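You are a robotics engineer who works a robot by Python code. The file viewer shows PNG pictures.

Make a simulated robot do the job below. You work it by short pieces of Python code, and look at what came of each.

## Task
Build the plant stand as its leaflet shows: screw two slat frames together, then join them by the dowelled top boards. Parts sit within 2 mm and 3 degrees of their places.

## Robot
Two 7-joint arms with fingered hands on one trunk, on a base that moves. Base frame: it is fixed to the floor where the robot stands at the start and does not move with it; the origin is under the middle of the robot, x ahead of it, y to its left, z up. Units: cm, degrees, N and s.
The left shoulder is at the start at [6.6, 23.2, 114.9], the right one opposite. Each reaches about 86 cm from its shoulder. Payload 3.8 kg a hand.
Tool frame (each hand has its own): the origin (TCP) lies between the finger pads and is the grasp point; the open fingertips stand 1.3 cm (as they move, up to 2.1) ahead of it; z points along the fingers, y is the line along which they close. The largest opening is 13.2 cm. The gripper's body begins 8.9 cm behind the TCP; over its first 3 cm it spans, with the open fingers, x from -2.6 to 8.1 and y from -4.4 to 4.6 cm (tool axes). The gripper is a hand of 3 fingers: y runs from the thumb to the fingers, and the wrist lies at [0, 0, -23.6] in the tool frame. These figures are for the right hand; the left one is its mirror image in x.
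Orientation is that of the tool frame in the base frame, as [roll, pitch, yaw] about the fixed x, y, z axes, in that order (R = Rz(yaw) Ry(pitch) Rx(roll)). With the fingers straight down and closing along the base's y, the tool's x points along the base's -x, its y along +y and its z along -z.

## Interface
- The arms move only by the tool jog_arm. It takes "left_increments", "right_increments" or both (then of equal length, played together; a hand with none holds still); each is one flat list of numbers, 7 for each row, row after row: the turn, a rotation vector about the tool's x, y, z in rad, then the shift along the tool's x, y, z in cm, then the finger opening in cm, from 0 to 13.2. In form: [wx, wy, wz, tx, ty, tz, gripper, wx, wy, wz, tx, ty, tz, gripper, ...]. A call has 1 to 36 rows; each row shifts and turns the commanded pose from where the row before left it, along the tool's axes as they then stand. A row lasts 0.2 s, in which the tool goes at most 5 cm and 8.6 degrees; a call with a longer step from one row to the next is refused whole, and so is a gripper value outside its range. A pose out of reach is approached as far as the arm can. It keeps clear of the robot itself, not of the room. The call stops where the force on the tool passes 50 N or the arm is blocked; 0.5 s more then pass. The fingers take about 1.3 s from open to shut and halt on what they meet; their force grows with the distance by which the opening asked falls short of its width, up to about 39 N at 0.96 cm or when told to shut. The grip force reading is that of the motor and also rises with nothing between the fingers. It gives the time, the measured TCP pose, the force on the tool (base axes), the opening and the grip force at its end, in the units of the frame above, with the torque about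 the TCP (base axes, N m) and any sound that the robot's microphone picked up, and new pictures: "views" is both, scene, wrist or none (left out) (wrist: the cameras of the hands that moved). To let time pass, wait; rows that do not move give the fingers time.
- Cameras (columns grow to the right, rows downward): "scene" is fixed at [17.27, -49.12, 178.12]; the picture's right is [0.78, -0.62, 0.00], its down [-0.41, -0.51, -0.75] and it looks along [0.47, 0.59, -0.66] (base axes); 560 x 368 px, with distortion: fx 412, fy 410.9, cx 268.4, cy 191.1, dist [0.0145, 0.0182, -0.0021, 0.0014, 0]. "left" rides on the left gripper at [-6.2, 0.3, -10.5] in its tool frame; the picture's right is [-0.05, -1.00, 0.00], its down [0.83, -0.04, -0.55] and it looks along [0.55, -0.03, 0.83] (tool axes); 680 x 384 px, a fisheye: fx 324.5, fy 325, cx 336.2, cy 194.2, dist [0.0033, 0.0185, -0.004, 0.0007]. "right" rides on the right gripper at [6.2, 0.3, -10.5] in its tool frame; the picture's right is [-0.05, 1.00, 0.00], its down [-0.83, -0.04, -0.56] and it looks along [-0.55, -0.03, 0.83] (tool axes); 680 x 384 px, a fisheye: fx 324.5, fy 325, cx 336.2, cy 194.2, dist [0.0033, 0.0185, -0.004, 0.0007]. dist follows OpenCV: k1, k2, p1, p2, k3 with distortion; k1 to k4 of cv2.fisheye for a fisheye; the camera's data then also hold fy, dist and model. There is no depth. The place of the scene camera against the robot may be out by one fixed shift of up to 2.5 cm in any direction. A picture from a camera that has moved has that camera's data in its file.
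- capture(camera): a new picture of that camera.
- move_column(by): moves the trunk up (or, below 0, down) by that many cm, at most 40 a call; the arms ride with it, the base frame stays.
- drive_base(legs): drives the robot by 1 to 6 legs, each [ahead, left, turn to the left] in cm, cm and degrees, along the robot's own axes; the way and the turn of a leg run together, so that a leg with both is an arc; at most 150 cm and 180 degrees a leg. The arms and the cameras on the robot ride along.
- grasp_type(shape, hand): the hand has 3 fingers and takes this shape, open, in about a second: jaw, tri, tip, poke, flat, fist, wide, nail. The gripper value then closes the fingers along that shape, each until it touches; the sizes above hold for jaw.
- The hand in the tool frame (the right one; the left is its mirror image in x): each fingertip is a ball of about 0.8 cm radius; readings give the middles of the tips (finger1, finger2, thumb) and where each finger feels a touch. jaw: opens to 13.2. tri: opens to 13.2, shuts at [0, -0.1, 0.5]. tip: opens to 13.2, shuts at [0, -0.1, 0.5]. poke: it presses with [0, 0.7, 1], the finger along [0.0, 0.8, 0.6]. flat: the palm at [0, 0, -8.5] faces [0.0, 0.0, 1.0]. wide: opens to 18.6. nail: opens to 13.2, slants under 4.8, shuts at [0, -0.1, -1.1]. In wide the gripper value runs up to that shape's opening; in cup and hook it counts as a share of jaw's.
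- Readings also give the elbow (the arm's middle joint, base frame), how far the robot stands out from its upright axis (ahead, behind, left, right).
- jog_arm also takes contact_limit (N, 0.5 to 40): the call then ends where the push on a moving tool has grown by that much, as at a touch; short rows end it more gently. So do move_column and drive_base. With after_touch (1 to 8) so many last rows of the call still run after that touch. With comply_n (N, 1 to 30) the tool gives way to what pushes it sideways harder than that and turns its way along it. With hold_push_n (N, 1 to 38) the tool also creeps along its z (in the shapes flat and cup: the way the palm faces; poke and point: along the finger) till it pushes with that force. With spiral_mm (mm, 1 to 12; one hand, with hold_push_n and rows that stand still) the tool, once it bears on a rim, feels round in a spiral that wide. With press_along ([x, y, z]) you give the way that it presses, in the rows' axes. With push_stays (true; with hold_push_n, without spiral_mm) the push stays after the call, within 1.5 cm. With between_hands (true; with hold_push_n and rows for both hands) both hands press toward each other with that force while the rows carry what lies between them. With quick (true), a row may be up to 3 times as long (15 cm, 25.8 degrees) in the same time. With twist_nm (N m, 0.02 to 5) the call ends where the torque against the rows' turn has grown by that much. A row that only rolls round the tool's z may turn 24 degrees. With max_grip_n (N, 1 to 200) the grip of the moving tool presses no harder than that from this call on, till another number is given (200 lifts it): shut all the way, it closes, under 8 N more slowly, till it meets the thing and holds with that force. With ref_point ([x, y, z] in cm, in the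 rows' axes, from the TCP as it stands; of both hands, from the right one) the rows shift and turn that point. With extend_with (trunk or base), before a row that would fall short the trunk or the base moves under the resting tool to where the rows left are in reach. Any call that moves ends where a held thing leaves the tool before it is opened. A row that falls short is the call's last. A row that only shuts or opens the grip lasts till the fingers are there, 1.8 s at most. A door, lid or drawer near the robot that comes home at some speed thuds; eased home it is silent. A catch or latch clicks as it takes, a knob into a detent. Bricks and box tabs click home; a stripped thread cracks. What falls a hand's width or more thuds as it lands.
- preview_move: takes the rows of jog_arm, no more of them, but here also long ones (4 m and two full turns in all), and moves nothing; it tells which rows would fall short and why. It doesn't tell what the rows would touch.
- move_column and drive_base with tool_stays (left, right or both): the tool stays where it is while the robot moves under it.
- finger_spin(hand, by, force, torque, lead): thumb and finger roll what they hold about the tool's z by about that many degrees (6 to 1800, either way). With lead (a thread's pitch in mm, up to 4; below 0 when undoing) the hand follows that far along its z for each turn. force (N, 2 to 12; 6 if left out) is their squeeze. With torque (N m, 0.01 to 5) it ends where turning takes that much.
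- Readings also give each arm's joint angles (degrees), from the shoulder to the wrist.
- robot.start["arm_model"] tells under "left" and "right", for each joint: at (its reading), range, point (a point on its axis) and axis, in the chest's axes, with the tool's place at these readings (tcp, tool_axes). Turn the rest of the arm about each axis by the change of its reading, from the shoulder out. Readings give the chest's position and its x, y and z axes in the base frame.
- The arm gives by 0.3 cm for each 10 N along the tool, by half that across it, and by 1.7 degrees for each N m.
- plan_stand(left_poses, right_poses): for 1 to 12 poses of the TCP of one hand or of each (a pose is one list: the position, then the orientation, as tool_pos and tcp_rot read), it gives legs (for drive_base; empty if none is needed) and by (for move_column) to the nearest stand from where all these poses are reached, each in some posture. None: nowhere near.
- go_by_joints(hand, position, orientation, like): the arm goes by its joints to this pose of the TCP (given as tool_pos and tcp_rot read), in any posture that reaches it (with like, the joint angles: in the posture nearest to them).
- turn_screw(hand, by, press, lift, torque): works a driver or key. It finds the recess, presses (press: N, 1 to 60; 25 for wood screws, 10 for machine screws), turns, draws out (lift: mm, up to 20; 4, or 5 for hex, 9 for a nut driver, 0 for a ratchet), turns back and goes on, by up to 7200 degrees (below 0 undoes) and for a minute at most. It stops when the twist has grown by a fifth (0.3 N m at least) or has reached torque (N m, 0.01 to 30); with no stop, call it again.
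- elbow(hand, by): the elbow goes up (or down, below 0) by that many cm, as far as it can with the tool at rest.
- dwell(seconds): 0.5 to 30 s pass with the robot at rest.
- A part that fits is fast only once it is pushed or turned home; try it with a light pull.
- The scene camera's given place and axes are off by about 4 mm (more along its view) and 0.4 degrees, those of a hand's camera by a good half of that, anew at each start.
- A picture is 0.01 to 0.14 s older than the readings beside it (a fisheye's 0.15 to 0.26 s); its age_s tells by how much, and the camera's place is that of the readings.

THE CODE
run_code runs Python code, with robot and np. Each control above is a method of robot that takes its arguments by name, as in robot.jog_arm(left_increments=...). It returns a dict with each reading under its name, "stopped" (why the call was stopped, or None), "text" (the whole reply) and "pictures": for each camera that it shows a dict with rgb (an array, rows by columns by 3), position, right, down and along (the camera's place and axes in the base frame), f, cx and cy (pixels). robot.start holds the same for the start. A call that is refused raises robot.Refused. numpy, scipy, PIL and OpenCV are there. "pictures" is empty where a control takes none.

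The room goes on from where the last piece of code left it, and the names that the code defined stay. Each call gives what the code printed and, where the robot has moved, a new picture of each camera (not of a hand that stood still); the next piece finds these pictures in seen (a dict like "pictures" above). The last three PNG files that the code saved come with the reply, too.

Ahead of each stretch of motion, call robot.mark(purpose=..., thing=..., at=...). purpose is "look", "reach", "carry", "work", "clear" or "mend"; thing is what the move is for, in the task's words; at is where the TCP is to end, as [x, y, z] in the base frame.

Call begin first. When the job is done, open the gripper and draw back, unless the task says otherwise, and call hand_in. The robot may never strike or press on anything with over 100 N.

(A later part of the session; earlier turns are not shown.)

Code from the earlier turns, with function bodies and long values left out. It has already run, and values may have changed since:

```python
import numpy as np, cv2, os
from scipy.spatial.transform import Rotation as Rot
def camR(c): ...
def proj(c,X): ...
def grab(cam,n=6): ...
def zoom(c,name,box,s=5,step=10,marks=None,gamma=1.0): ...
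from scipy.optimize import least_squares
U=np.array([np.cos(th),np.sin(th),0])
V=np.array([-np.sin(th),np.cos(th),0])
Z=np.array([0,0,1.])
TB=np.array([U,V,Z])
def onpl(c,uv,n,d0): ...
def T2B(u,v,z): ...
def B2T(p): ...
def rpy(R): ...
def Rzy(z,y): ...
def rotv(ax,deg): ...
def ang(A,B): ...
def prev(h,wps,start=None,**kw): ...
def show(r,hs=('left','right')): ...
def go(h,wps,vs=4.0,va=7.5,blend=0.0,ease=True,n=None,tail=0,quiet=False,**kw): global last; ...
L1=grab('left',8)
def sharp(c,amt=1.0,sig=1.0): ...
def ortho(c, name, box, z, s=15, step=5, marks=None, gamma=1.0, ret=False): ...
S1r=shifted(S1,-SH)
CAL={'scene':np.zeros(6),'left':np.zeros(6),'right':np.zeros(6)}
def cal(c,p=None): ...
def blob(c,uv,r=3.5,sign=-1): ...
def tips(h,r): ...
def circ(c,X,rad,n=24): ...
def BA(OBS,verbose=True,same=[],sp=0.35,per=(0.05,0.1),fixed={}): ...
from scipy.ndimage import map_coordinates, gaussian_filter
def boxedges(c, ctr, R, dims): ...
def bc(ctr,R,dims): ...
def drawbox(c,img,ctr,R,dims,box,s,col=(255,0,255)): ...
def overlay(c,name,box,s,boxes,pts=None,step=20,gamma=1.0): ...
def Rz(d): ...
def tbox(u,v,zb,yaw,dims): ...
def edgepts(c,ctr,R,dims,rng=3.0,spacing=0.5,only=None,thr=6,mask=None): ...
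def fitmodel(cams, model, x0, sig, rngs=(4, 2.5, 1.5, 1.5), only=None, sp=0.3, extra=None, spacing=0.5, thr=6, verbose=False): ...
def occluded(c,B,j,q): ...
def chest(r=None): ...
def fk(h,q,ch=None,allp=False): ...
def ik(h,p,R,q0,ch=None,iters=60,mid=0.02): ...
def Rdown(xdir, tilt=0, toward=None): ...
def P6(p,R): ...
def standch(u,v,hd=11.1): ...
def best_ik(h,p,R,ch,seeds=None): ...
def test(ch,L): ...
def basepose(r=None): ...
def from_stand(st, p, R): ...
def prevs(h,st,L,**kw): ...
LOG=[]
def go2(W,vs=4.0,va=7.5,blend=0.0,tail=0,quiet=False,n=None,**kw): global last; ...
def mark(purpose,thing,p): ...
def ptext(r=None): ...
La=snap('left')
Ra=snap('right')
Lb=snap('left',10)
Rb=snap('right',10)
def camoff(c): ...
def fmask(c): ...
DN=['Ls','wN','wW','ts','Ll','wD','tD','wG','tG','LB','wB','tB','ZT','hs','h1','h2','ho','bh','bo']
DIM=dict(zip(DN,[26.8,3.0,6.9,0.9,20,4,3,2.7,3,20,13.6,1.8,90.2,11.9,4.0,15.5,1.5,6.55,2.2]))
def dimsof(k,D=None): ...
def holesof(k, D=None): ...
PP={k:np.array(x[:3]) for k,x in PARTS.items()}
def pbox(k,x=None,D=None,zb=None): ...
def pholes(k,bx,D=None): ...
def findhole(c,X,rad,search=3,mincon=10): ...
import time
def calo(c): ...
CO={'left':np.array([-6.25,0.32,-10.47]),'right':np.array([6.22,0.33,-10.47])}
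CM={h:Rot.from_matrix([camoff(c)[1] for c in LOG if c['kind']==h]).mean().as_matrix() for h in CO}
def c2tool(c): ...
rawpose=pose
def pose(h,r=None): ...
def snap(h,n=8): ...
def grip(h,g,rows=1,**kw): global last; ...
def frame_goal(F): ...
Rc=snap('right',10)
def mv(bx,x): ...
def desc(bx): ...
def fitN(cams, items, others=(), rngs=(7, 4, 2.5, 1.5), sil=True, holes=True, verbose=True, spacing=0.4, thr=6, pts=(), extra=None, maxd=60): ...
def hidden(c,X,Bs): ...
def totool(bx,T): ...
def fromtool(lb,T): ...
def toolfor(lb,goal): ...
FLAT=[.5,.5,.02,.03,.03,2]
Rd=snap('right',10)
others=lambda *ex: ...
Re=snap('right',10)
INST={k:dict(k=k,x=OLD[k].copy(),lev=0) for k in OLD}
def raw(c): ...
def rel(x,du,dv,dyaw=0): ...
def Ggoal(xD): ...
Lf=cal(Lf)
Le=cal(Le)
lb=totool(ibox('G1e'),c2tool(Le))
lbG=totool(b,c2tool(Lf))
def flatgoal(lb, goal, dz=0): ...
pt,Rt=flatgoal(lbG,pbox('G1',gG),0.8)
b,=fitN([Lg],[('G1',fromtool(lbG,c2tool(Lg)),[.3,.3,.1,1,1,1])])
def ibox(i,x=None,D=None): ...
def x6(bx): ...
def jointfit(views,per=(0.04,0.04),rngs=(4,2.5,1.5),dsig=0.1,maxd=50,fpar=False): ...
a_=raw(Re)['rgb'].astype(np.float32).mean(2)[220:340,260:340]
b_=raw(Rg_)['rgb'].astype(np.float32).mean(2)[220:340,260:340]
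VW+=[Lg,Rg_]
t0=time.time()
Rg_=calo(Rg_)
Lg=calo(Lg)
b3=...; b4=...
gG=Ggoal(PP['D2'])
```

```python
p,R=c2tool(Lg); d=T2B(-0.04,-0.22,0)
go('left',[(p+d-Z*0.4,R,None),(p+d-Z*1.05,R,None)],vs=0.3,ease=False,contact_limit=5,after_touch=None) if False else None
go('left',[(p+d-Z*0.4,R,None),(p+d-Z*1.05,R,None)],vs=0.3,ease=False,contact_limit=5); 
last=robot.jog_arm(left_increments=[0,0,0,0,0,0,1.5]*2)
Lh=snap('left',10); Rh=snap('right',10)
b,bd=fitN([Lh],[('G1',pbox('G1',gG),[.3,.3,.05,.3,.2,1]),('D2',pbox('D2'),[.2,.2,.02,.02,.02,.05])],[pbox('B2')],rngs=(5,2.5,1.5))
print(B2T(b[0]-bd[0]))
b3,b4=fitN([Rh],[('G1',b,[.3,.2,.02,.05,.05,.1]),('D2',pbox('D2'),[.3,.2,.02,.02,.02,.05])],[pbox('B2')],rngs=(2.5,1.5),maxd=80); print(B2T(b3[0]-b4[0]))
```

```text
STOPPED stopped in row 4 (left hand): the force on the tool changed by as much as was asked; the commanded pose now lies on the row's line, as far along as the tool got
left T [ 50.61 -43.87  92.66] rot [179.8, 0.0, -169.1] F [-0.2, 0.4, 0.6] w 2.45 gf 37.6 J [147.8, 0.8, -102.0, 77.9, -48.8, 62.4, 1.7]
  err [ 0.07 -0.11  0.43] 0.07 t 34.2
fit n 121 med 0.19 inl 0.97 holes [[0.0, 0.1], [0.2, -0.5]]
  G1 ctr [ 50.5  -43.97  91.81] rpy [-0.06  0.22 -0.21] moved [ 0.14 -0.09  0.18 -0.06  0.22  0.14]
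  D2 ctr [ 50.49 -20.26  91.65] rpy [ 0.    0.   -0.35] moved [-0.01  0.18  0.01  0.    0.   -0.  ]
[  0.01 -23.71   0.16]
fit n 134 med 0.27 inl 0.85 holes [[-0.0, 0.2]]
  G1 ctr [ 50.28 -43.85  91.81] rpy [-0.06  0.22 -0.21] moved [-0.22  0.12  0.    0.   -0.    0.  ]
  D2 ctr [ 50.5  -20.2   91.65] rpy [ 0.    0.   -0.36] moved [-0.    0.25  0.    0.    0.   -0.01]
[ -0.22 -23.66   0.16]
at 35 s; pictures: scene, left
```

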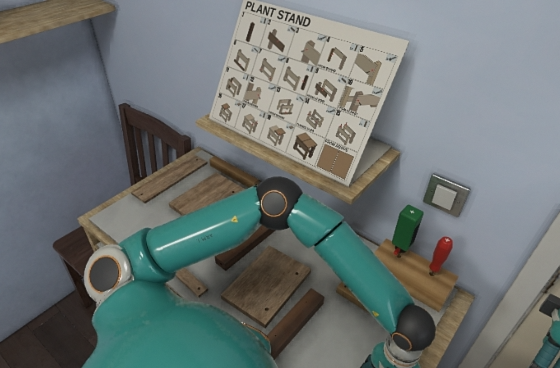

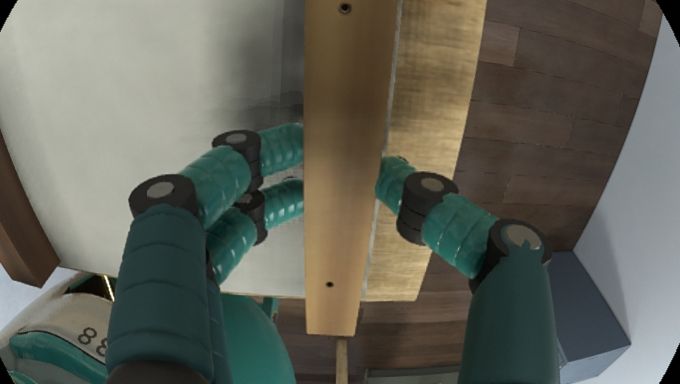

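```python
def offcam(c,o): 
    r=raw(c); d=cal(r,CAL[r['kind']]+o); d['fm']=fmask(r); 
    if 'sm' not in r: r['sm']=gaussian_filter(r['rgb'].astype(float),(0.5,0.5,0))
    d['sm']=r['sm']; d['o']=np.array(o); return d
def fitN(cams,items,others=(),rngs=(7,4,2.5,1.5),sil=True,holes=True,verbose=True,spacing=0.4,thr=6,pts=(),extra=None,maxd=70,per=(0.08,0.07)):
    global FC
    n=len(items); nc=len(cams); x=np.zeros(6*(n+nc))
    sig=np.concatenate([np.array(it[2],float) for it in items]+[np.repeat(per if raw(c)['kind']!='scene' else (.03,.02),3) for c in cams])
    def un(x): return [mv(it[1],x[6*i:6*i+6]) for i,it in enumerate(items)],[offcam(c,x[6*(n+i):6*(n+i+1)]) for i,c in enumerate(cams)]
    for rng in rngs:
        B,cs=un(x); AB=B+list(others); E=[]; Hh=list(pts)
        for ci,c in enumerate(cs):
            fm=c['fm']; ee=[]
            for j,bx in enumerate(B):
                if c['kind']!='scene' and np.linalg.norm(bx[0]-c['position'])>maxd: continue
                e=edgepts(c,*bx,rng=rng,spacing=spacing,thr=thr,mask=lambda p:fm[int(p[1]),int(p[0])],only=(lambda a,b,s:s) if sil else None)
                ee+=[(j,)+q for q in e if not occluded(c,AB,j,q)]
                k=items[j][0]
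                if holes and k[0] in 'DGB':
                    for hl in holesof(k):
                        X=bx[0]+bx[1]@hl; dv=c['position']-X
                        if dv@bx[1][:,2]/np.linalg.norm(dv)<0.5 or hidden(c,X,[b for i,b in enumerate(AB) if i!=j]): continue
                        uv=findhole(c,X,0.33 if k[0]=='B' else 0.13,rng+1)
                        if uv is not None: Hh.append((ci,j,hl,uv))
            if ee: E.append((ci,[np.array([q[k] for q in ee]) for k in range(6)]))
        def f(x,rw=False):
            B,cs=un(x); C=np.array([bc(*b) for b in B]); r=[np.zeros(0)]
            for ci,(j,a,b,t,p,q) in E:
                X=C[j,a]+t[:,None]*(C[j,b]-C[j,a]); r.append(((proj(cs[ci],X)-p)*q).sum(1))
            r=np.concatenate(r); rh=np.array([proj(cs[ci],B[j][0]+B[j][1]@hl)[0]-uv for ci,j,hl,uv in Hh])
            if rw: return r,rh
            e=np.r_[r/0.35,rh.ravel()/0.35]; w=np.r_[np.full(len(r),0.5),np.ones(rh.size)]
            return np.r_[w*np.sign(e)*np.sqrt(2*np.log1p(e**2/2)),x/sig,[] if extra is None else extra(B)]
        s=least_squares(f,x,max_nfev=20); x=s.x
    r,rh=f(x,True); B,FC=un(x)
    if verbose:
        print('fit n',len(r),'med',np.median(abs(r)).round(2),'inl',np.mean(abs(r)<.8).round(2),'holes',rh.round(1).tolist(),'cam',x[6*n:])
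        for i,it in enumerate(items): print(' ',it[0],desc(B[i]),'moved',x[6*i:6*i+6])
    return B
for c in(Lf,Lg,Lh): print(B2T(c2tool(c)[0]),B2T(raw(c)['tool'][0]),B2T(fk('left',raw(c)['q'],raw(c)['ch'])[0]))
FIXED=[.01]*6
for cams in([Lh],[Rh],[Lh,Rh]):
    b,bd,bb=fitN(cams,[('G1',pbox('G1',gG),[.3,.3,.05,.3,.15,1]),('D2',pbox('D2'),[.05,.05,.01,.01,.01,.03]),('B2',pbox('B2'),[.05,.05,.01,.01,.01,.03])],rngs=(5,2.5,1.5))
    print(B2T(b[0]-bd[0]))
```

```text
[ 51.84 -31.2  102.89] [ 51.94 -31.14 102.93] [ 51.71 -31.08 102.86]
[ 50.57 -43.62  93.45] [ 50.55 -43.66  93.33] [ 50.62 -43.57  93.2 ]
[ 50.6  -43.94  92.83] [ 50.61 -43.87  92.66] [ 50.58 -43.88  92.6 ]
fit n 119 med 0.14 inl 0.97 holes [[-0.0, 0.1], [0.2, -0.2]] cam [-0.    0.    0.15  0.01 -0.01 -0.04]
  G1 ctr [ 50.42 -43.97  91.71] rpy [-0.04  0.09 -0.18] moved [ 0.06 -0.08  0.08 -0.04  0.09  0.17]
  D2 ctr [ 50.54 -20.44  91.64] rpy [ 0.   -0.   -0.35] moved [ 0.03  0.   -0.    0.   -0.   -0.  ]
  B2 ctr [55.71 -8.48 91.03] rpy [0.  0.  3.9] moved [ 0.  0.  0. -0. -0.  0.]
[ -0.12 -23.53   0.07]
fit n 270 med 0.22 inl 0.9 holes [[0.0, 0.2]] cam [-0.01 -0.06  0.03  0.06 -0.02 -0.04]
  G1 ctr [ 50.28 -43.85  91.62] rpy [ 0.03  0.01 -0.32] moved [-0.08  0.04 -0.    0.03  0.01  0.03]
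  D2 ctr [ 50.5  -20.43  91.64] rpy [ 0.    0.   -0.35] moved [ 0.    0.02  0.    0.    0.   -0.  ]
  B2 ctr [55.71 -8.49 91.03] rpy [ 0.  -0.   3.9] moved [-0. -0. -0.  0. -0. -0.]
[ -0.22 -23.42  -0.02]
fit n 387 med 0.19 inl 0.92 holes [[-0.1, 0.2], [0.2, -0.2], [-0.2, 0.2]] cam [-0.05  0.04  0.2   0.01 -0.01 -0.   -0.06 -0.07  0.02  0.06 -0.01 -0.07]
  G1 ctr [ 50.35 -43.93  91.7 ] rpy [ 0.01  0.09 -0.2 ] moved [-0.01 -0.04  0.07  0.01  0.09  0.15]
  D2 ctr [ 50.52 -20.44  91.64] rpy [ 0.    0.   -0.35] moved [ 0.02  0.01  0.    0.    0.   -0.  ]
  B2 ctr [55.73 -8.49 91.03] rpy [ 0.  -0.   3.9] moved [ 0.02 -0.   -0.    0.   -0.   -0.  ]
[ -0.17 -23.49   0.05]
at 35 s; pictures: none, as the robot has not moved
```

```python
def fuse(h,c,r):
    p1,R1=c2tool(c); p2,R2=rawpose(h,r); p3,R3=fk(h,r[h+'_joint angles'],chest(r))
    w=[.41,.41,.18]
    return w[0]*p1+w[1]*p2+w[2]*p3,Rot.from_matrix([R1,R2,R3]).mean(w).as_matrix()
def pose(h,r=None):
    if r is not None: return rawpose(h,r)
    c=robot.capture(camera=h)['pictures'][h]; c['kind']=h
    return fuse(h,c,last)
def snap(h,n=10):
    c=grab(h,n); c['kind']=h
    if h!='scene':
        c['tool']=rawpose(h,last); c['q']=last[h+'_joint angles']; c['tips']=np.array(last[h+'_fingertips']); c['ch']=chest(); LOG.append(c)
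        p,R=fuse(h,c,last); c['position0']=c['position']; c['position']=p+R@CO[h]; c['right'],c['down'],c['along']=(R@CM[h]).T
    fmask(c)
    return cal(c)
def toolpts(c,uv,x):
    p,R=c2tool(c); return (onpl(c,uv,R[:,0],p@R[:,0]+x)-p)@R
print('finger joints, opening 7',toolpts(Rd,[(501,143),(570,201)],2.1),toolpts(Rd,[(195,186),(118,245)],1.0))
print('opening 2.4',toolpts(Lh,[(235,138),(160,188)],-2.1),toolpts(Lh,[(432,185),(521,235)],-1.0))
mark('clear','light leg',T2B(54,-33,106))
grip('left',3.6)
p,R=pose('left')
go('left',[(p+Z*3.5,R,3.6),(T2B(55,-33,107),Rz(15)@Rdown(-U),8.4)],blend=0.6,tail=2)
Li=snap('left')
PP['G1']=gG.copy()
b,bd,bb=fitN([Li],[('G1',pbox('G1'),FLAT),('D2',pbox('D2'),[.05,.05,.01,.01,.01,.3]),('B2',pbox('B2'),[.05,.05,.01,.01,.01,.1])],rngs=(5,2.5,1.5))
print(totool(b,bd[:2])[0]); overlay(FC[0],'a.png',(60,0,600,300),2.6,[b,bd,bb],np.vstack([pholes('G1',b),pholes('D2',bd)]))
x=PP['W2']; q=rel(x,-DIM['hs']+5.6,0); pgL=T2B(q[0],q[1],91.5); RgL=Rz(x[2])@Rdown(U)
W=[(T2B(59,-10,106),Rdown(-V),None),(T2B(60,20,105),Rz(-40)@Rdown(U),None),(pgL+Z*9,RgL,None)]
print(prev('left',W+[(pgL,RgL,None)],vs=4,blend=1))
```

```text
finger joints, opening 7 [[ 2.1   5.52 -1.5 ]
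 [ 2.1   6.06 -4.89]] [[ 1.   -4.85 -1.63]
 [ 1.   -6.34 -4.71]]
opening 2.4 [[-2.1   3.3  -1.61]
 [-2.1   4.45 -4.49]] [[-1.   -2.82 -2.07]
 [-1.   -4.91 -4.45]]
left grip 3.56 0.0 F [-1.1, 0.4, 0.1] tips [[-1.18, 2.67, 0.46], [1.17, 2.57, 0.5], [-0.01, -2.71, 0.38]] 

left T [ 54.99 -32.98 106.9 ] rot [-180.0, -0.3, -153.9] F [-0.5, -0.5, -0.4] w 8.21 gf 0.1 J [154.7, 26.5, -99.4, 90.8, -43.2, 73.2, 8.0]
  err [ 0.01 -0.11 -0.05] 0.23 t 38.3
fit n 264 med 0.22 inl 0.96 holes [[0.1, 0.0], [0.4, -0.2], [-0.1, 0.1], [-0.1, -0.0]] cam [-0.09  0.04 -0.03 -0.   -0.02 -0.02]
  G1 ctr [ 50.36 -44.12  91.62] rpy [-0.    0.   -0.19] moved [ 0.   -0.23 -0.   -0.    0.    0.16]
  D2 ctr [ 50.52 -20.46  91.64] rpy [-0.    0.   -0.45] moved [ 0.02 -0.02  0.   -0.    0.   -0.1 ]
  B2 ctr [55.71 -8.5  91.03] rpy [0.   0.   3.91] moved [-0.   -0.01  0.    0.    0.    0.  ]
[  0.03 -23.66  -0.02]
every row is in reach
left fingertips at the last pose, as now bent (base frame): [[51.8, 50.0, 90.9], [54.1, 50.5, 90.9], [51.0, 60.2, 91.0]]
at 38 s; pictures: scene, left, a.png
```

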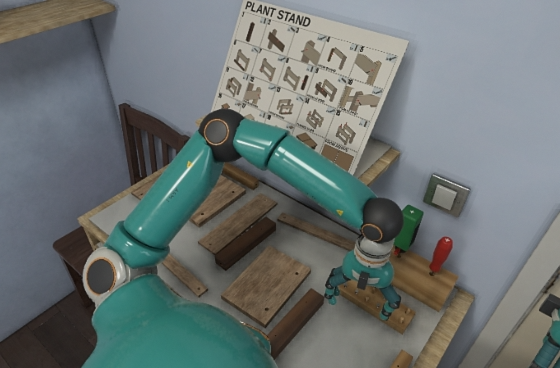

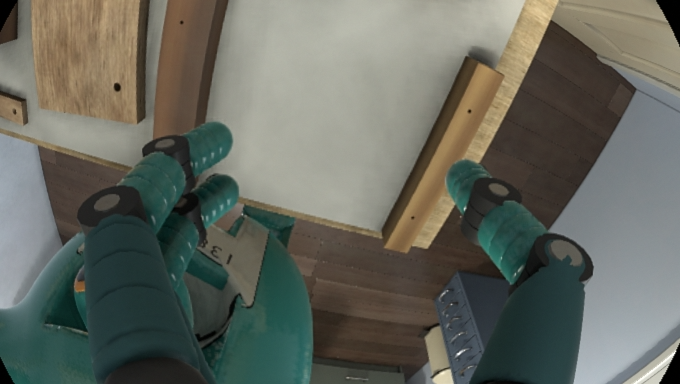

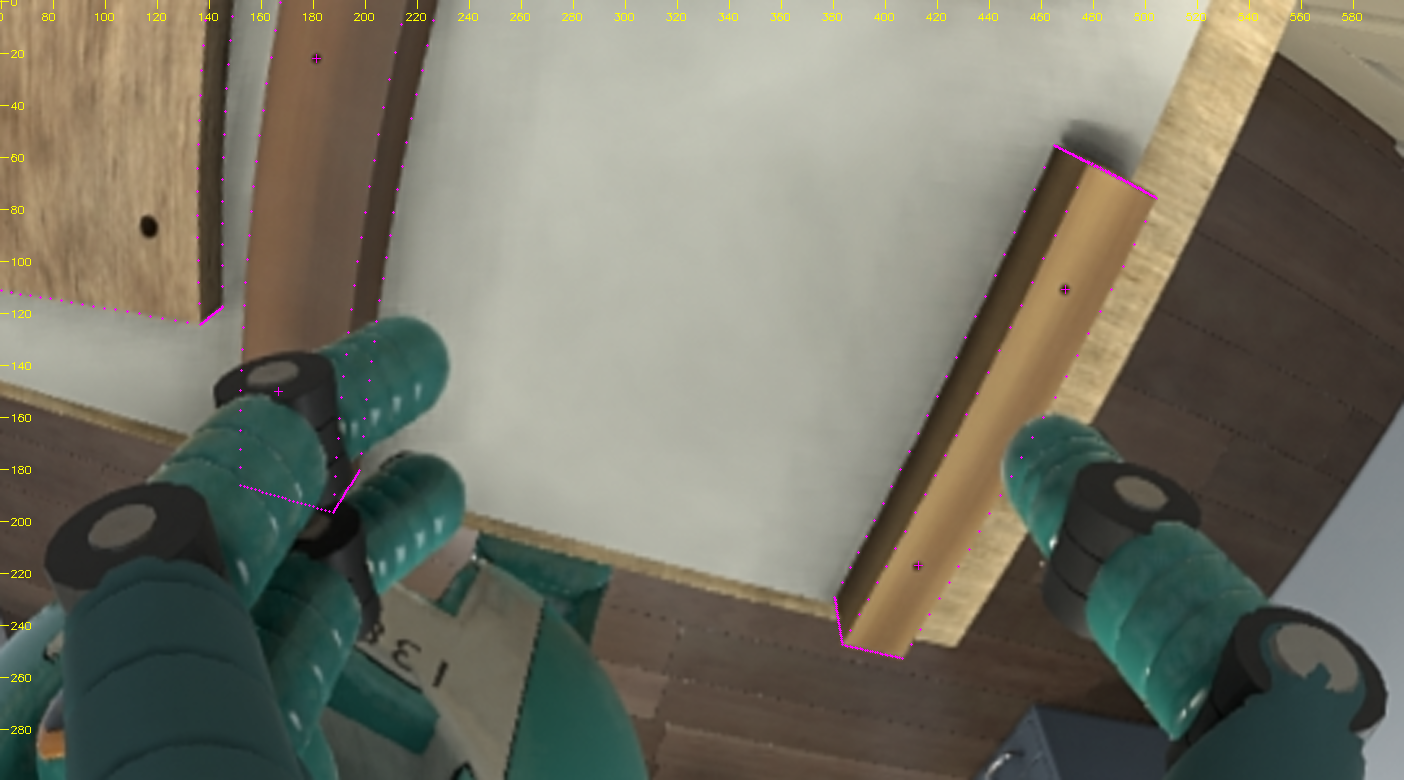

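```python
Ri=snap('right')
for cams in([Ri],[Li,Ri]):
    b,bd,bb=fitN(cams,[('G1',pbox('G1'),FLAT),('D2',pbox('D2'),[.05,.05,.01,.01,.01,.3]),('B2',pbox('B2'),[.05,.05,.01,.01,.01,.1])],rngs=(5,2.5,1.5))
    print(totool(b,bd[:2])[0], np.linalg.norm(pholes('G1',b)-pholes('D2',bd),axis=1))
zoom(Rh,'a.png',(270,190,440,270),8); zoom(Ri,'b.png',(270,190,440,270),8)
```

```text
fit n 309 med 0.19 inl 0.94 holes [[-0.3, -0.0]] cam [ 0.06 -0.02  0.03  0.04  0.03 -0.05]
  G1 ctr [ 50.31 -43.97  91.63] rpy [-0.   -0.   -0.45] moved [-0.05 -0.08  0.   -0.   -0.   -0.1 ]
  D2 ctr [ 50.53 -20.45  91.64] rpy [ 0.    0.   -0.43] moved [ 0.02 -0.01 -0.    0.    0.   -0.08]
  B2 ctr [55.71 -8.48 91.03] rpy [0.   0.   3.87] moved [ 0.    0.01  0.    0.    0.   -0.04]
[ -0.04 -23.52  -0.01] [23.8 23.8]
fit n 573 med 0.21 inl 0.95 holes [[0.1, -0.0], [0.3, -0.1], [-0.0, -0.1], [-0.2, -0.1], [-0.5, -0.0]] cam [-0.11  0.02  0.01 -0.01 -0.05 -0.01  0.03 -0.08 -0.01  0.02  0.04 -0.06]
  G1 ctr [ 50.36 -44.06  91.64] rpy [-0.  -0.  -0.2] moved [-0.   -0.17  0.01 -0.   -0.    0.15]
  D2 ctr [ 50.53 -20.45  91.64] rpy [ 0.   -0.   -0.45] moved [ 0.02 -0.01 -0.    0.   -0.   -0.1 ]
  B2 ctr [55.72 -8.49 91.03] rpy [0.   0.   3.87] moved [ 0.01 -0.    0.    0.    0.   -0.04]
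[  0.01 -23.61  -0.  ] [23.86 23.91]
at 38 s; pictures: a.png, b.png
```

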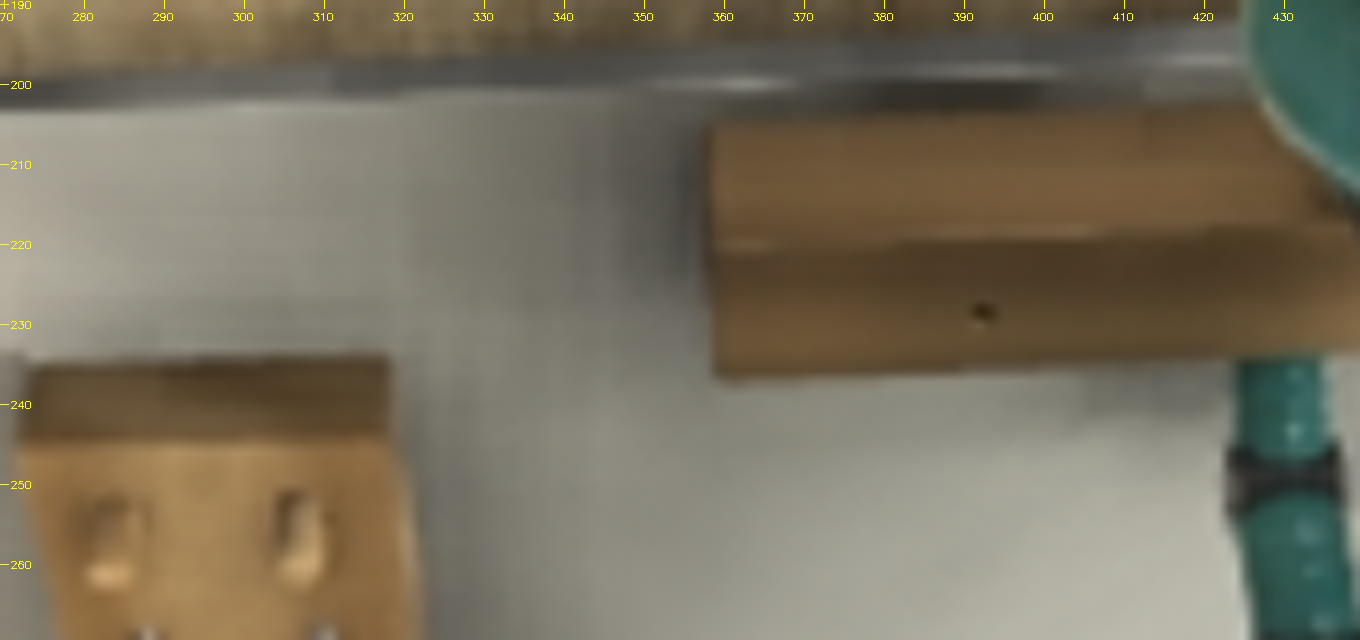

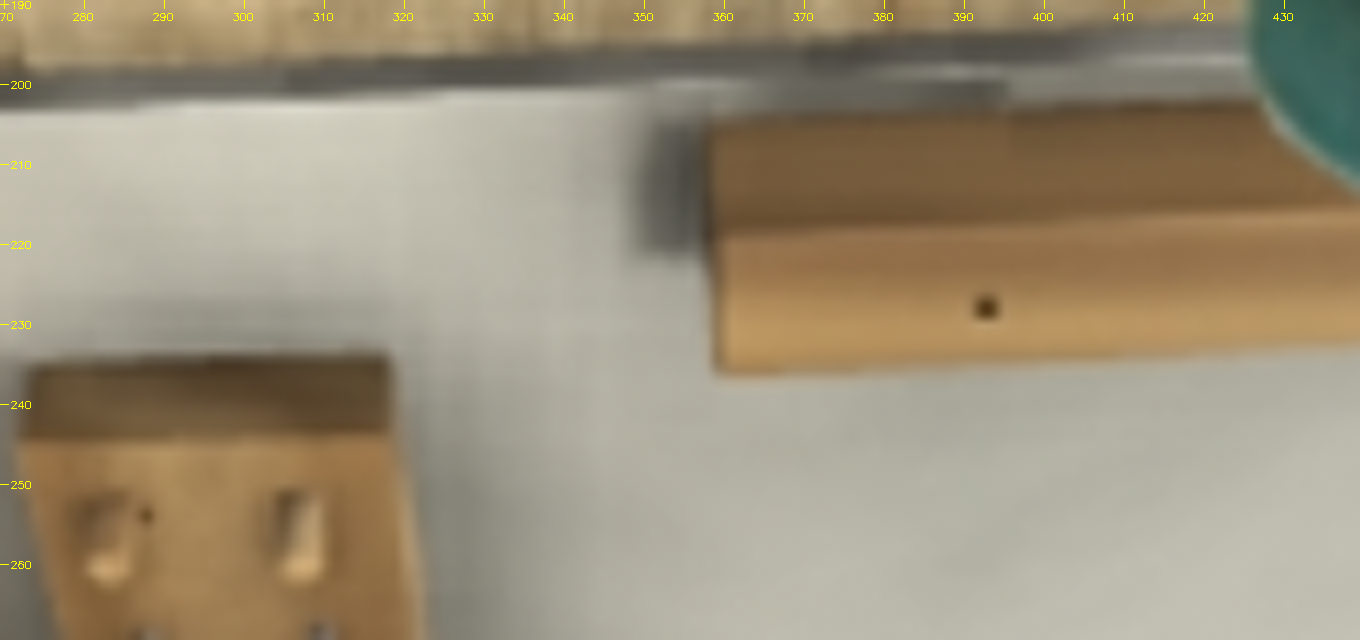

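```python
def flat(bx): x=x6(bx); return np.array([x[0],x[1],x[5]])
PP['G1']=flat(b); PP['D2']=flat(bd)
mark('reach','wide slat',pgL)
go('left',W,blend=1,tail=2)
Lj=snap('left')
b,bb=fitN([Lj],[('W2',pbox('W2'),[.5,.5,.02,.02,.02,1]),('B1',pbox('B1'),[.2,.2,.02,.02,.02,.3])],[pbox('G2')],sil=False)
overlay(FC[0],'a.png',(180,0,500,300),4,[b,bb],pholes('W2',b))
```

```text
left T [ 61.55  44.   100.31] rot [180.0, -0.4, 10.8] F [0.3, -0.8, -0.6] w 8.22 gf 0.0 J [128.2, 105.9, -114.4, 66.5, -71.8, 89.4, 72.6]
  err [ 0.1  -0.06 -0.18] 0.55 t 44.0
fit n 281 med 0.2 inl 0.88 holes [[-0.4, 0.3]] cam [ 0.01 -0.07  0.12  0.05 -0.07 -0.04]
  W2 ctr [67.78 43.94 90.63] rpy [ 0.   -0.    0.21] moved [ 0.   -0.06  0.02  0.   -0.    0.1 ]
  B1 ctr [68.33 26.51 91.02] rpy [ 0.   -0.   -0.54] moved [-0.06 -0.08 -0.01  0.   -0.    0.1 ]
at 44 s; pictures: scene, left, a.png
```

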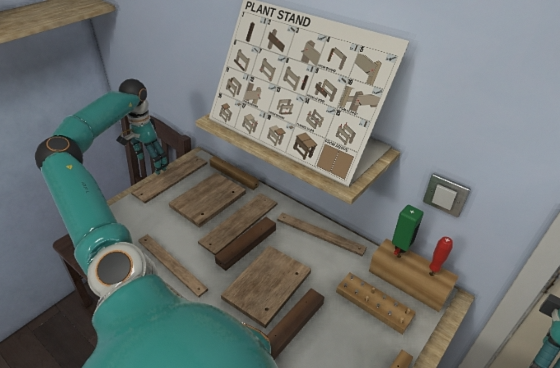

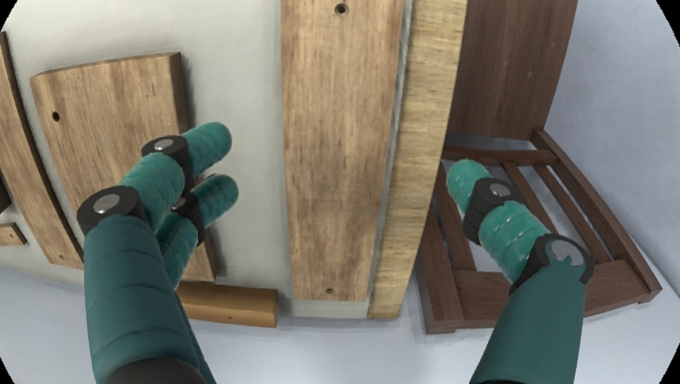

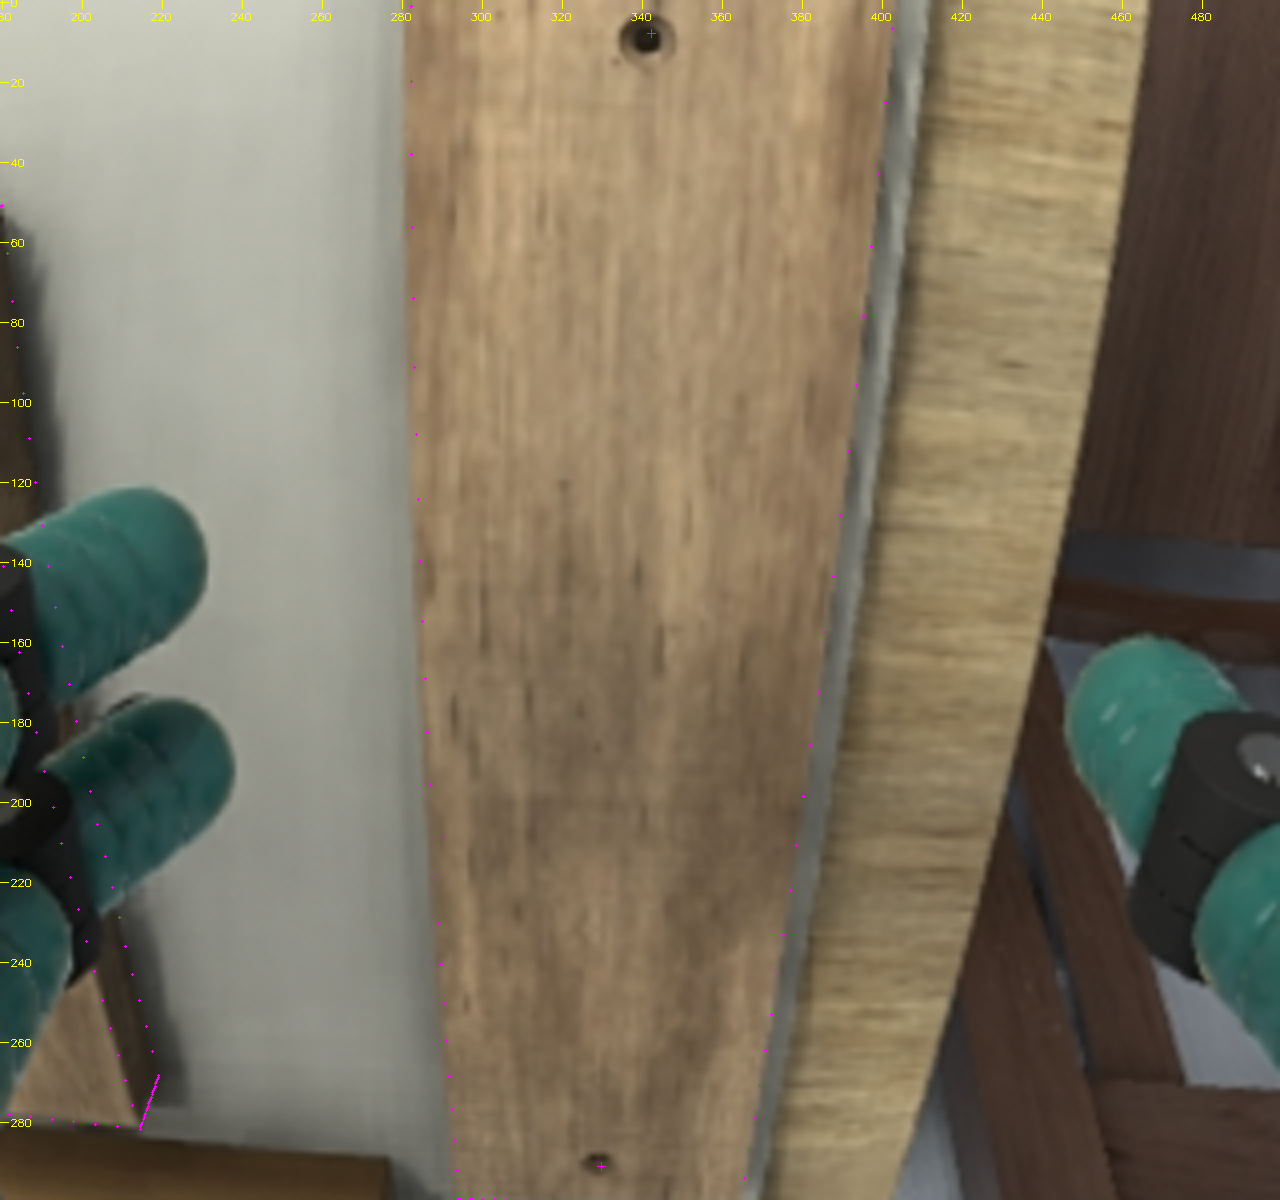

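```python
def ring(c,X,Rb,rad,search=3.0,step=0.125,ret=False):
    # pixel of the centre of a round rim (radius rad, in the plane of Rb's x,y) near X; dark inside
    uv=proj(c,X)[0]; H,W=c['rgb'].shape[:2]
    if not(5<uv[0]<W-6 and 5<uv[1]<H-6) or fmask(raw(c))[int(uv[1]),int(uv[0])]: return None
    t=np.linspace(0,2*np.pi,32,endpoint=False); P=proj(c,X+rad*(np.outer(np.cos(t),Rb[:,0])+np.outer(np.sin(t),Rb[:,1])))
    tg=np.roll(P,-1,0)-np.roll(P,1,0); n=np.c_[tg[:,1],-tg[:,0]]; n/=np.linalg.norm(n,axis=1)[:,None]; n*=np.sign(((P-uv)*n).sum(1))[:,None]
    g=np.log(c['rgb'].astype(float).mean(2)+15)
    o=np.arange(-search,search+1e-6,step); OX,OY=np.meshgrid(o,o); O=np.c_[OX.ravel(),OY.ravel()]
    A=(P+0.8*n)[None]+O[:,None]; B=(P-0.8*n)[None]+O[:,None]
    d=map_coordinates(g,[A[...,1],A[...,0]],order=1,mode='nearest')-map_coordinates(g,[B[...,1],B[...,0]],order=1,mode='nearest')
    sc=(np.sign(d)*np.sqrt(abs(d)+0.01)).mean(1); w=np.exp((sc-sc.max())/0.01); off=(O*w[:,None]).sum(0)/w.sum()
    return (uv+off,sc.max()) if ret else uv+off
Lj=FC[0]
for nm,c,k,bx in(('Lj',Lj,'W2',b),('Lb',calo(Lb),'W1',pbox('W1')),('Lb',calo(Lb),'N1',pbox('N1'))):
    for X in pholes(k,bx):
        o=[(r,ring(c,X,bx[1],r,ret=True)) for r in(0.32,0.35,0.38,0.41,0.44)]
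        if o[0][1] is not None: print(nm,k,proj(c,X)[0],[(r,a[0].round(1).tolist(),round(a[1],2)) for r,a in o])
```

```text
Lj W2 [329.8  291.13] [(0.32, [328.9, 290.0], 0.56), (0.35, [328.9, 290.3], 0.56), (0.38, [329.0, 290.4], 0.56), (0.41, [329.1, 290.6], 0.55), (0.44, [329.3, 290.7], 0.52)]
Lj W2 [342.45   7.98] [(0.32, [340.0, 8.1], 0.66), (0.35, [340.4, 8.0], 0.54), (0.38, [341.4, 9.3], 0.47), (0.41, [341.5, 10.2], 0.53), (0.44, [341.6, 10.4], 0.51)]
Lb W1 [50.54 98.87] [(0.32, [52.4, 97.7], 0.58), (0.35, [52.1, 98.1], 0.57), (0.38, [52.1, 98.4], 0.56), (0.41, [52.0, 98.7], 0.55), (0.44, [52.0, 98.8], 0.53)]
Lb W1 [264.25  83.4 ] [(0.32, [266.1, 81.3], 0.56), (0.35, [265.3, 81.8], 0.52), (0.38, [264.9, 82.3], 0.55), (0.41, [264.8, 82.4], 0.56), (0.44, [264.7, 82.5], 0.52)]
Lb N1 [376.47 233.91] [(0.32, [376.8, 233.6], 0.71), (0.35, [376.6, 233.9], 0.71), (0.38, [376.4, 234.0], 0.69), (0.41, [376.2, 234.0], 0.67), (0.44, [376.0, 234.1], 0.62)]
at 44 s; pictures: none, as the robot has not moved
```

```python
def detect(c,k,X,Rb,search):
    dv=c['position']-X; D=np.linalg.norm(dv); cs=dv@Rb[:,2]/D
    if k[0] in 'NW':
        if cs<0.4 or D>36: return None
        return ring(c,X,Rb,0.40,min(search,4),0.25 if search>2.6 else 0.125)
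    if cs<0.5: return None
    return findhole(c,X,0.33 if k[0]=='B' else 0.14,search)
def jointfit(views,per=(0.06,0.06),rngs=(4,2.5,1.5),dsig=0.1,maxd=50):
    views=[raw(c) for c in views]; names=sorted({i for c in views for i in c['inst']}); nv=len(views); o=18+6*nv; nd=len(DN)
    st=o+np.r_[0,np.cumsum([len(INST[k]['x']) for k in names])]
    x=np.r_[CAL['scene'],CAL['left'],CAL['right'],np.concatenate([c.get('off',np.zeros(6)) for c in views]),np.concatenate([INST[k]['x'] for k in names]),[DIM[k] for k in DN]]
    d0=x[-nd:].copy(); xi=x[o:-nd].copy(); cache={}
    def camv(i,c,p):
        key=(i,p.tobytes())
        if key not in cache: cache[key]=cal(c,p)
        return cache[key]
    def un(x):
        cp={'scene':x[:6],'left':x[6:12],'right':x[12:18]}; D=dict(zip(DN,x[-nd:]))
        return [camv(i,c,cp[c['kind']]+x[18+6*i:24+6*i]) for i,c in enumerate(views)],[ibox(k,x[st[i]:st[i+1]],D) for i,k in enumerate(names)],D
    for c in views: fmask(c); c['sm']=gaussian_filter(c['rgb'].astype(float),(0.5,0.5,0))
    for rng in rngs:
        cs,B,D=un(x); E=[]; Hh=[]
        for i,c in enumerate(cs):
            ee=[]; idx=[names.index(k) for k in c['inst']]; AB=[B[j] for j in idx]+list(c.get('occ',[]))
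            for jj,j in enumerate(idx):
                bx=B[j]; k=INST[names[j]]['k']
                if c['kind']!='scene' and np.linalg.norm(bx[0]-c['position'])>(60 if c['raw'] is L1 else maxd): continue
                e=edgepts(c,*bx,rng=rng,spacing=0.8,mask=lambda p:c['fm'][int(p[1]),int(p[0])],only=lambda a,b,s:s)
                ee+=[(j,)+q for q in e if not occluded(c,AB,jj,q)]
                for m,X in enumerate(pholes(k,bx,D)):
                    if hidden(c,X,AB[:jj]+AB[jj+1:]): continue
                    uv=detect(c,k,X,bx[1],rng+1)
                    if uv is not None: Hh.append((i,j,m,uv))
            E.append([np.array([q[k] for q in ee]) for k in range(6)] if ee else None)
        def f(x,rw=False):
            cs,B,D=un(x); C=np.array([bc(*b) for b in B]); r=[]
            for c,e in zip(cs,E):
                if e is None: r.append(np.zeros(1)); continue
                j,a,b,t,p,q=e; X=C[j,a]+t[:,None]*(C[j,b]-C[j,a]); r.append(((proj(c,X)-p)*q).sum(1))
            rh=np.array([proj(cs[i],pholes(INST[names[j]]['k'],B[j],D)[m])[0]-uv for i,j,m,uv in Hh])
            if rw: return r,rh
            e=np.r_[np.concatenate(r)/0.35,rh.ravel()/0.3]; w=np.r_[np.full(len(e)-rh.size,0.4),np.ones(rh.size)]
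            pr=[x[:3]/1.5,x[3:6]/0.3,x[6:18]/.17,(x[-nd:]-d0)/dsig,(x[o:-nd]-xi)/1.5]
            for i,c in enumerate(views):
                s=(1e-3,1e-3) if c['kind']=='scene' else ((.5,1.) if (c is L1 or c.get('loose')) else (per if 'position0' in c else (.09,.07)))
                pr+=[x[18+6*i:21+6*i]/s[0],x[21+6*i:24+6*i]/s[1]]
            return np.concatenate([w*np.sign(e)*np.sqrt(2*np.log1p(e**2/2))]+pr)
        s=least_squares(f,x,max_nfev=8); x=s.x; cache.clear()
    r,rh=f(x,True); print('cost',round(s.cost,1),'edge med',[round(np.median(abs(a)),2) for a in r],'holes',len(rh),np.median(abs(rh)).round(2))
    CAL.update(scene=x[:6],left=x[6:12],right=x[12:18])
    for i,c in enumerate(views): c['off']=x[18+6*i:24+6*i]
    for i,k in enumerate(names): INST[k]['x']=x[st[i]:st[i+1]]
    DIM.update(zip(DN,x[-nd:]))
    print(CAL); print(x[18:o].reshape(-1,6)); print({k:round(v,2) for k,v in DIM.items()}); print({k:INST[k]['x'] for k in names})
def fitN(cams,items,others=(),rngs=(7,4,2.5,1.5),sil=True,holes=True,verbose=True,spacing=0.4,thr=6,pts=(),extra=None,maxd=70,per=(0.06,0.06),hw=1.0):
    global FC
    n=len(items); nc=len(cams); x=np.zeros(6*(n+nc))
    sig=np.concatenate([np.array(it[2],float) for it in items]+[np.repeat(per if raw(c)['kind']!='scene' else (.03,.02),3) for c in cams])
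    def un(x): return [mv(it[1],x[6*i:6*i+6]) for i,it in enumerate(items)],[offcam(c,x[6*(n+i):6*(n+i+1)]) for i,c in enumerate(cams)]
    for rng in rngs:
        B,cs=un(x); AB=B+list(others); E=[]; Hh=list(pts)
        for ci,c in enumerate(cs):
            fm=c['fm']; ee=[]
            for j,bx in enumerate(B):
                if c['kind']!='scene' and np.linalg.norm(bx[0]-c['position'])>maxd: continue
                e=edgepts(c,*bx,rng=rng,spacing=spacing,thr=thr,mask=lambda p:fm[int(p[1]),int(p[0])],only=(lambda a,b,s:s) if sil else None)
                ee+=[(j,)+q for q in e if not occluded(c,AB,j,q)]
                k=items[j][0]
                if holes and k[0] in 'DGBNW' and not k.endswith('*'):
                    for hl in holesof(k):
                        X=bx[0]+bx[1]@hl
                        if hidden(c,X,[b for i,b in enumerate(AB) if i!=j]): continue
                        uv=detect(c,k,X,bx[1],rng+1)
                        if uv is not None: Hh.append((ci,j,hl,uv))
            if ee: E.append((ci,[np.array([q[k] for q in ee]) for k in range(6)]))
        def f(x,rw=False):
            B,cs=un(x); C=np.array([bc(*b) for b in B]); r=[np.zeros(0)]
            for ci,(j,a,b,t,p,q) in E:
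                X=C[j,a]+t[:,None]*(C[j,b]-C[j,a]); r.append(((proj(cs[ci],X)-p)*q).sum(1))
            r=np.concatenate(r); rh=np.array([proj(cs[ci],B[j][0]+B[j][1]@hl)[0]-uv for ci,j,hl,uv in Hh])
            if rw: return r,rh
            e=np.r_[r/0.35,rh.ravel()/0.4]; w=np.r_[np.full(len(r),0.5),np.full(rh.size,hw)]
            return np.r_[w*np.sign(e)*np.sqrt(2*np.log1p(e**2/2)),x/sig,[] if extra is None else extra(B)]
        s=least_squares(f,x,max_nfev=20); x=s.x
    r,rh=f(x,True); B,FC=un(x)
    if verbose:
        print('fit n',len(r),'med',np.median(abs(r)).round(2),'inl',np.mean(abs(r)<.8).round(2),'holes',rh.round(1).tolist(),'cam',x[6*n:])
        for i,it in enumerate(items): print(' ',it[0],desc(B[i]),'moved',x[6*i:6*i+6])
    return B
INST['G1n']=dict(k='G1',x=PP['G1'].copy(),lev=0)
raw(Li)['inst']=['G1n','D2n','B2n','D1']; raw(Ri)['inst']=['G1n','D2n','B2n']; raw(Lj)['inst']=['W2','B1','G2','W1','D1']
VW=[S1r,L1,La,Ra,Lb,Rb,Rc,Rd,Le,Lf,Lg,Rg_,Li,Ri,Lj]; DIM['wW']=7.0
t0=time.time(); jointfit(VW,rngs=(3,2,1.5),maxd=60); print(time.time()-t0)
```

```text
cost 213.0 edge med [0.13, 0.29, 0.25, 0.16, 0.21, 0.18, 0.19, 0.21, 0.15, 0.16, 0.13, 0.21, 0.24, 0.22, 0.22] holes 55 0.12
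{'scene': array([-0.82, -0.85,  1.58, -0.17, -0.2 ,  0.05]), 'left': array([-0.1 ,  0.07,  0.16, -0.01, -0.15,  0.05]), 'right': array([ 0.1 ,  0.03,  0.04,  0.17, -0.28, -0.21])}
[[-0.   -0.    0.   -0.   -0.    0.  ]
 [-0.11  0.02  0.18 -1.07 -0.12  0.47]
 [-0.06 -0.06  0.02 -0.01 -0.04  0.03]
 [-0.08  0.02  0.02  0.01  0.01  0.  ]
 [ 0.13  0.03 -0.05 -0.    0.01  0.04]
 [ 0.05  0.03  0.02 -0.02 -0.03 -0.02]
 [ 0.02  0.05  0.03 -0.    0.02  0.  ]
 [ 0.12 -0.01 -0.08  0.01 -0.02  0.02]
 [ 0.15 -0.14  0.06 -0.16  0.05 -0.04]
 [-0.03 -0.07 -0.04  0.01  0.03  0.03]
 [-0.01  0.02  0.07  0.    0.01  0.01]
 [-0.07 -0.02  0.01  0.01 -0.03 -0.  ]
 [-0.06  0.04 -0.01 -0.02 -0.02  0.01]
 [-0.01 -0.03  0.01  0.02  0.01 -0.02]
 [ 0.03  0.01  0.02  0.03 -0.01 -0.09]]
{'Ls': 26.76, 'wN': 3.12, 'wW': 7.0, 'ts': 0.87, 'Ll': 19.99, 'wD': 3.98, 'tD': 2.96, 'wG': 2.68, 'tG': 2.95, 'LB': 19.96, 'wB': 13.57, 'tB': 1.76, 'ZT': 90.2, 'hs': 11.81, 'h1': 3.98, 'h2': 15.45, 'ho': 1.52, 'bh': 6.51, 'bo': 2.14}
{'B1': array([68.35, 26.49, -0.55]), 'B2': array([55.73, -8.58,  3.89]), 'B2n': array([55.75, -8.54,  4.  ]), 'D1': array([ 62.2 ,   4.47, 177.95]), 'D2': array([ 59.79, -35.05, -83.26]), 'D2n': array([ 50.57, -20.49,  -0.3 ]), 'G1': array([ 49.27,  12.06, -89.28]), 'G1e': array([ 49.19,  12.09, -89.35]), 'G1g': array([ 50.48, -43.63,  92.42,  -0.27,  -0.14,  -0.36]), 'G1n': array([ 50.44, -44.05,  -0.14]), 'G2': array([ 82.24,  28.85, -89.91]), 'N1': array([44.27, 15.39, 86.35]), 'N2': array([79.04, -8.62, 99.53]), 'W1': array([67.4 , 12.11,  0.21]), 'W2': array([67.84, 43.91,  0.33])}
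38.86650514602661
at 44 s; pictures: none, as the robot has not moved
```

```python
ZT=DIM['ZT']; DIM['wN']=3.05; DIM['ts']=0.9; DIM['ho']=1.54
for k,i in dict(D2='D2n',B2='B2n',G1='G1n',B1='B1',D1='D1',G2='G2',N1='N1',N2='N2',W1='W1',W2='W2').items(): PP[k]=INST[i]['x'].copy()
x=PP['W2']; q=rel(x,-DIM['hs']+5.5,0); pgL=T2B(q[0],q[1],91.5); RgL=Rz(x[2])@Rdown(U)@rotv([1,0,0],-1.0)
print('thumb lower by',(RgL@np.array([0,4.3,0.5]))[2]-(RgL@np.array([0,-4.3,0.5]))[2])
go('left',[(pgL+Z*0.9,RgL,8.2)],vs=3)
go('left',[(pgL-Z*0.4,RgL,8.2)],vs=0.3,ease=False,contact_limit=3); ptext()
grip('left',5.5,max_grip_n=20)
Tg=pose('left'); lbW=totool(pbox('W2'),Tg); print(lbW[0])
mark('carry','wide slat',T2B(56.6,-25.6,94.5))
go('left',[(Tg[0]+Z*1.0,Tg[1],None),(Tg[0]+Z*5,Tg[1],None)],vs=1.6,tail=2); ptext()
Lk=snap('left')
b,=fitN([Lk],[('W2',fromtool(lbW,c2tool(Lk)),[.3,.3,.3,2,2,1])]); overlay(FC[0],'a.png',(160,0,520,384),3,[b],pholes('W2',b))
```

```text
thumb lower by 0.15009069536063813
left T [61.53 44.02 92.38] rot [179.0, 0.3, 11.7] F [-0.3, 0.5, -0.8] w 8.29 gf 0.1 J [117.4, 104.1, -118.1, 68.4, -64.9, 76.7, 71.9]
  err [ 0.02  0.11 -0.  ] 0.38 t 45.4
STOPPED stopped in row 5 (left hand): the force on the tool changed by as much as was asked; the commanded pose now lies on the row's line, as far along as the tool got
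left T [61.39 43.93 91.25] rot [178.8, 0.3, 11.6] F [-0.2, 0.4, 0.6] w 8.19 gf 0.1 J [115.9, 103.8, -118.4, 69.0, -64.1, 74.8, 72.0]
  err [-0.08 -0.02  0.22] 0.36 t 47.1
left_touch: [[-0.72, 5.03, 1.37], -, -]
stopped in row 5 (left hand): the force on the tool changed by as much as was asked; the commanded pose now lies on the row's line, as far along as the tool got
left grip 6.44 20.0 F [-0.7, 0.0, 1.1] tips [[-1.21, 4.08, 0.51], [1.21, 4.12, 0.55], [-0.02, -4.06, 0.42]] 
left_touch: [[-1.08, 3.44, 0.67], [1.16, 3.57, 0.73], [-0.06, -3.53, 0.5]]
[6.39 0.   0.69]
STOPPED stopped in row 4 (left hand): the held thing left the tool; the commanded pose is now the measured one
left T [61.53 43.93 93.12] rot [178.7, -0.1, 11.6] F [-0.6, -0.7, -0.1] w 5.41 gf 0.0 J [116.8, 104.7, -115.9, 68.6, -65.4, 77.8, 72.1]
  err [ 0.11  0.04 -3.25] 0.48 t 49.5
stopped in row 4 (left hand): the held thing left the tool; the commanded pose is now the measured one
fit n 48 med 0.13 inl 0.85 holes [[-0.2, -0.1], [-0.1, 0.0]] cam [-0.    0.02 -0.02 -0.01  0.   -0.  ]
  W2 ctr [67.76 43.94 91.82] rpy [-3.28 -1.58 -0.32] moved [-0.2  -0.01 -0.62 -2.99 -1.2  -0.68]
at 50 s; pictures: scene, left, a.png
```

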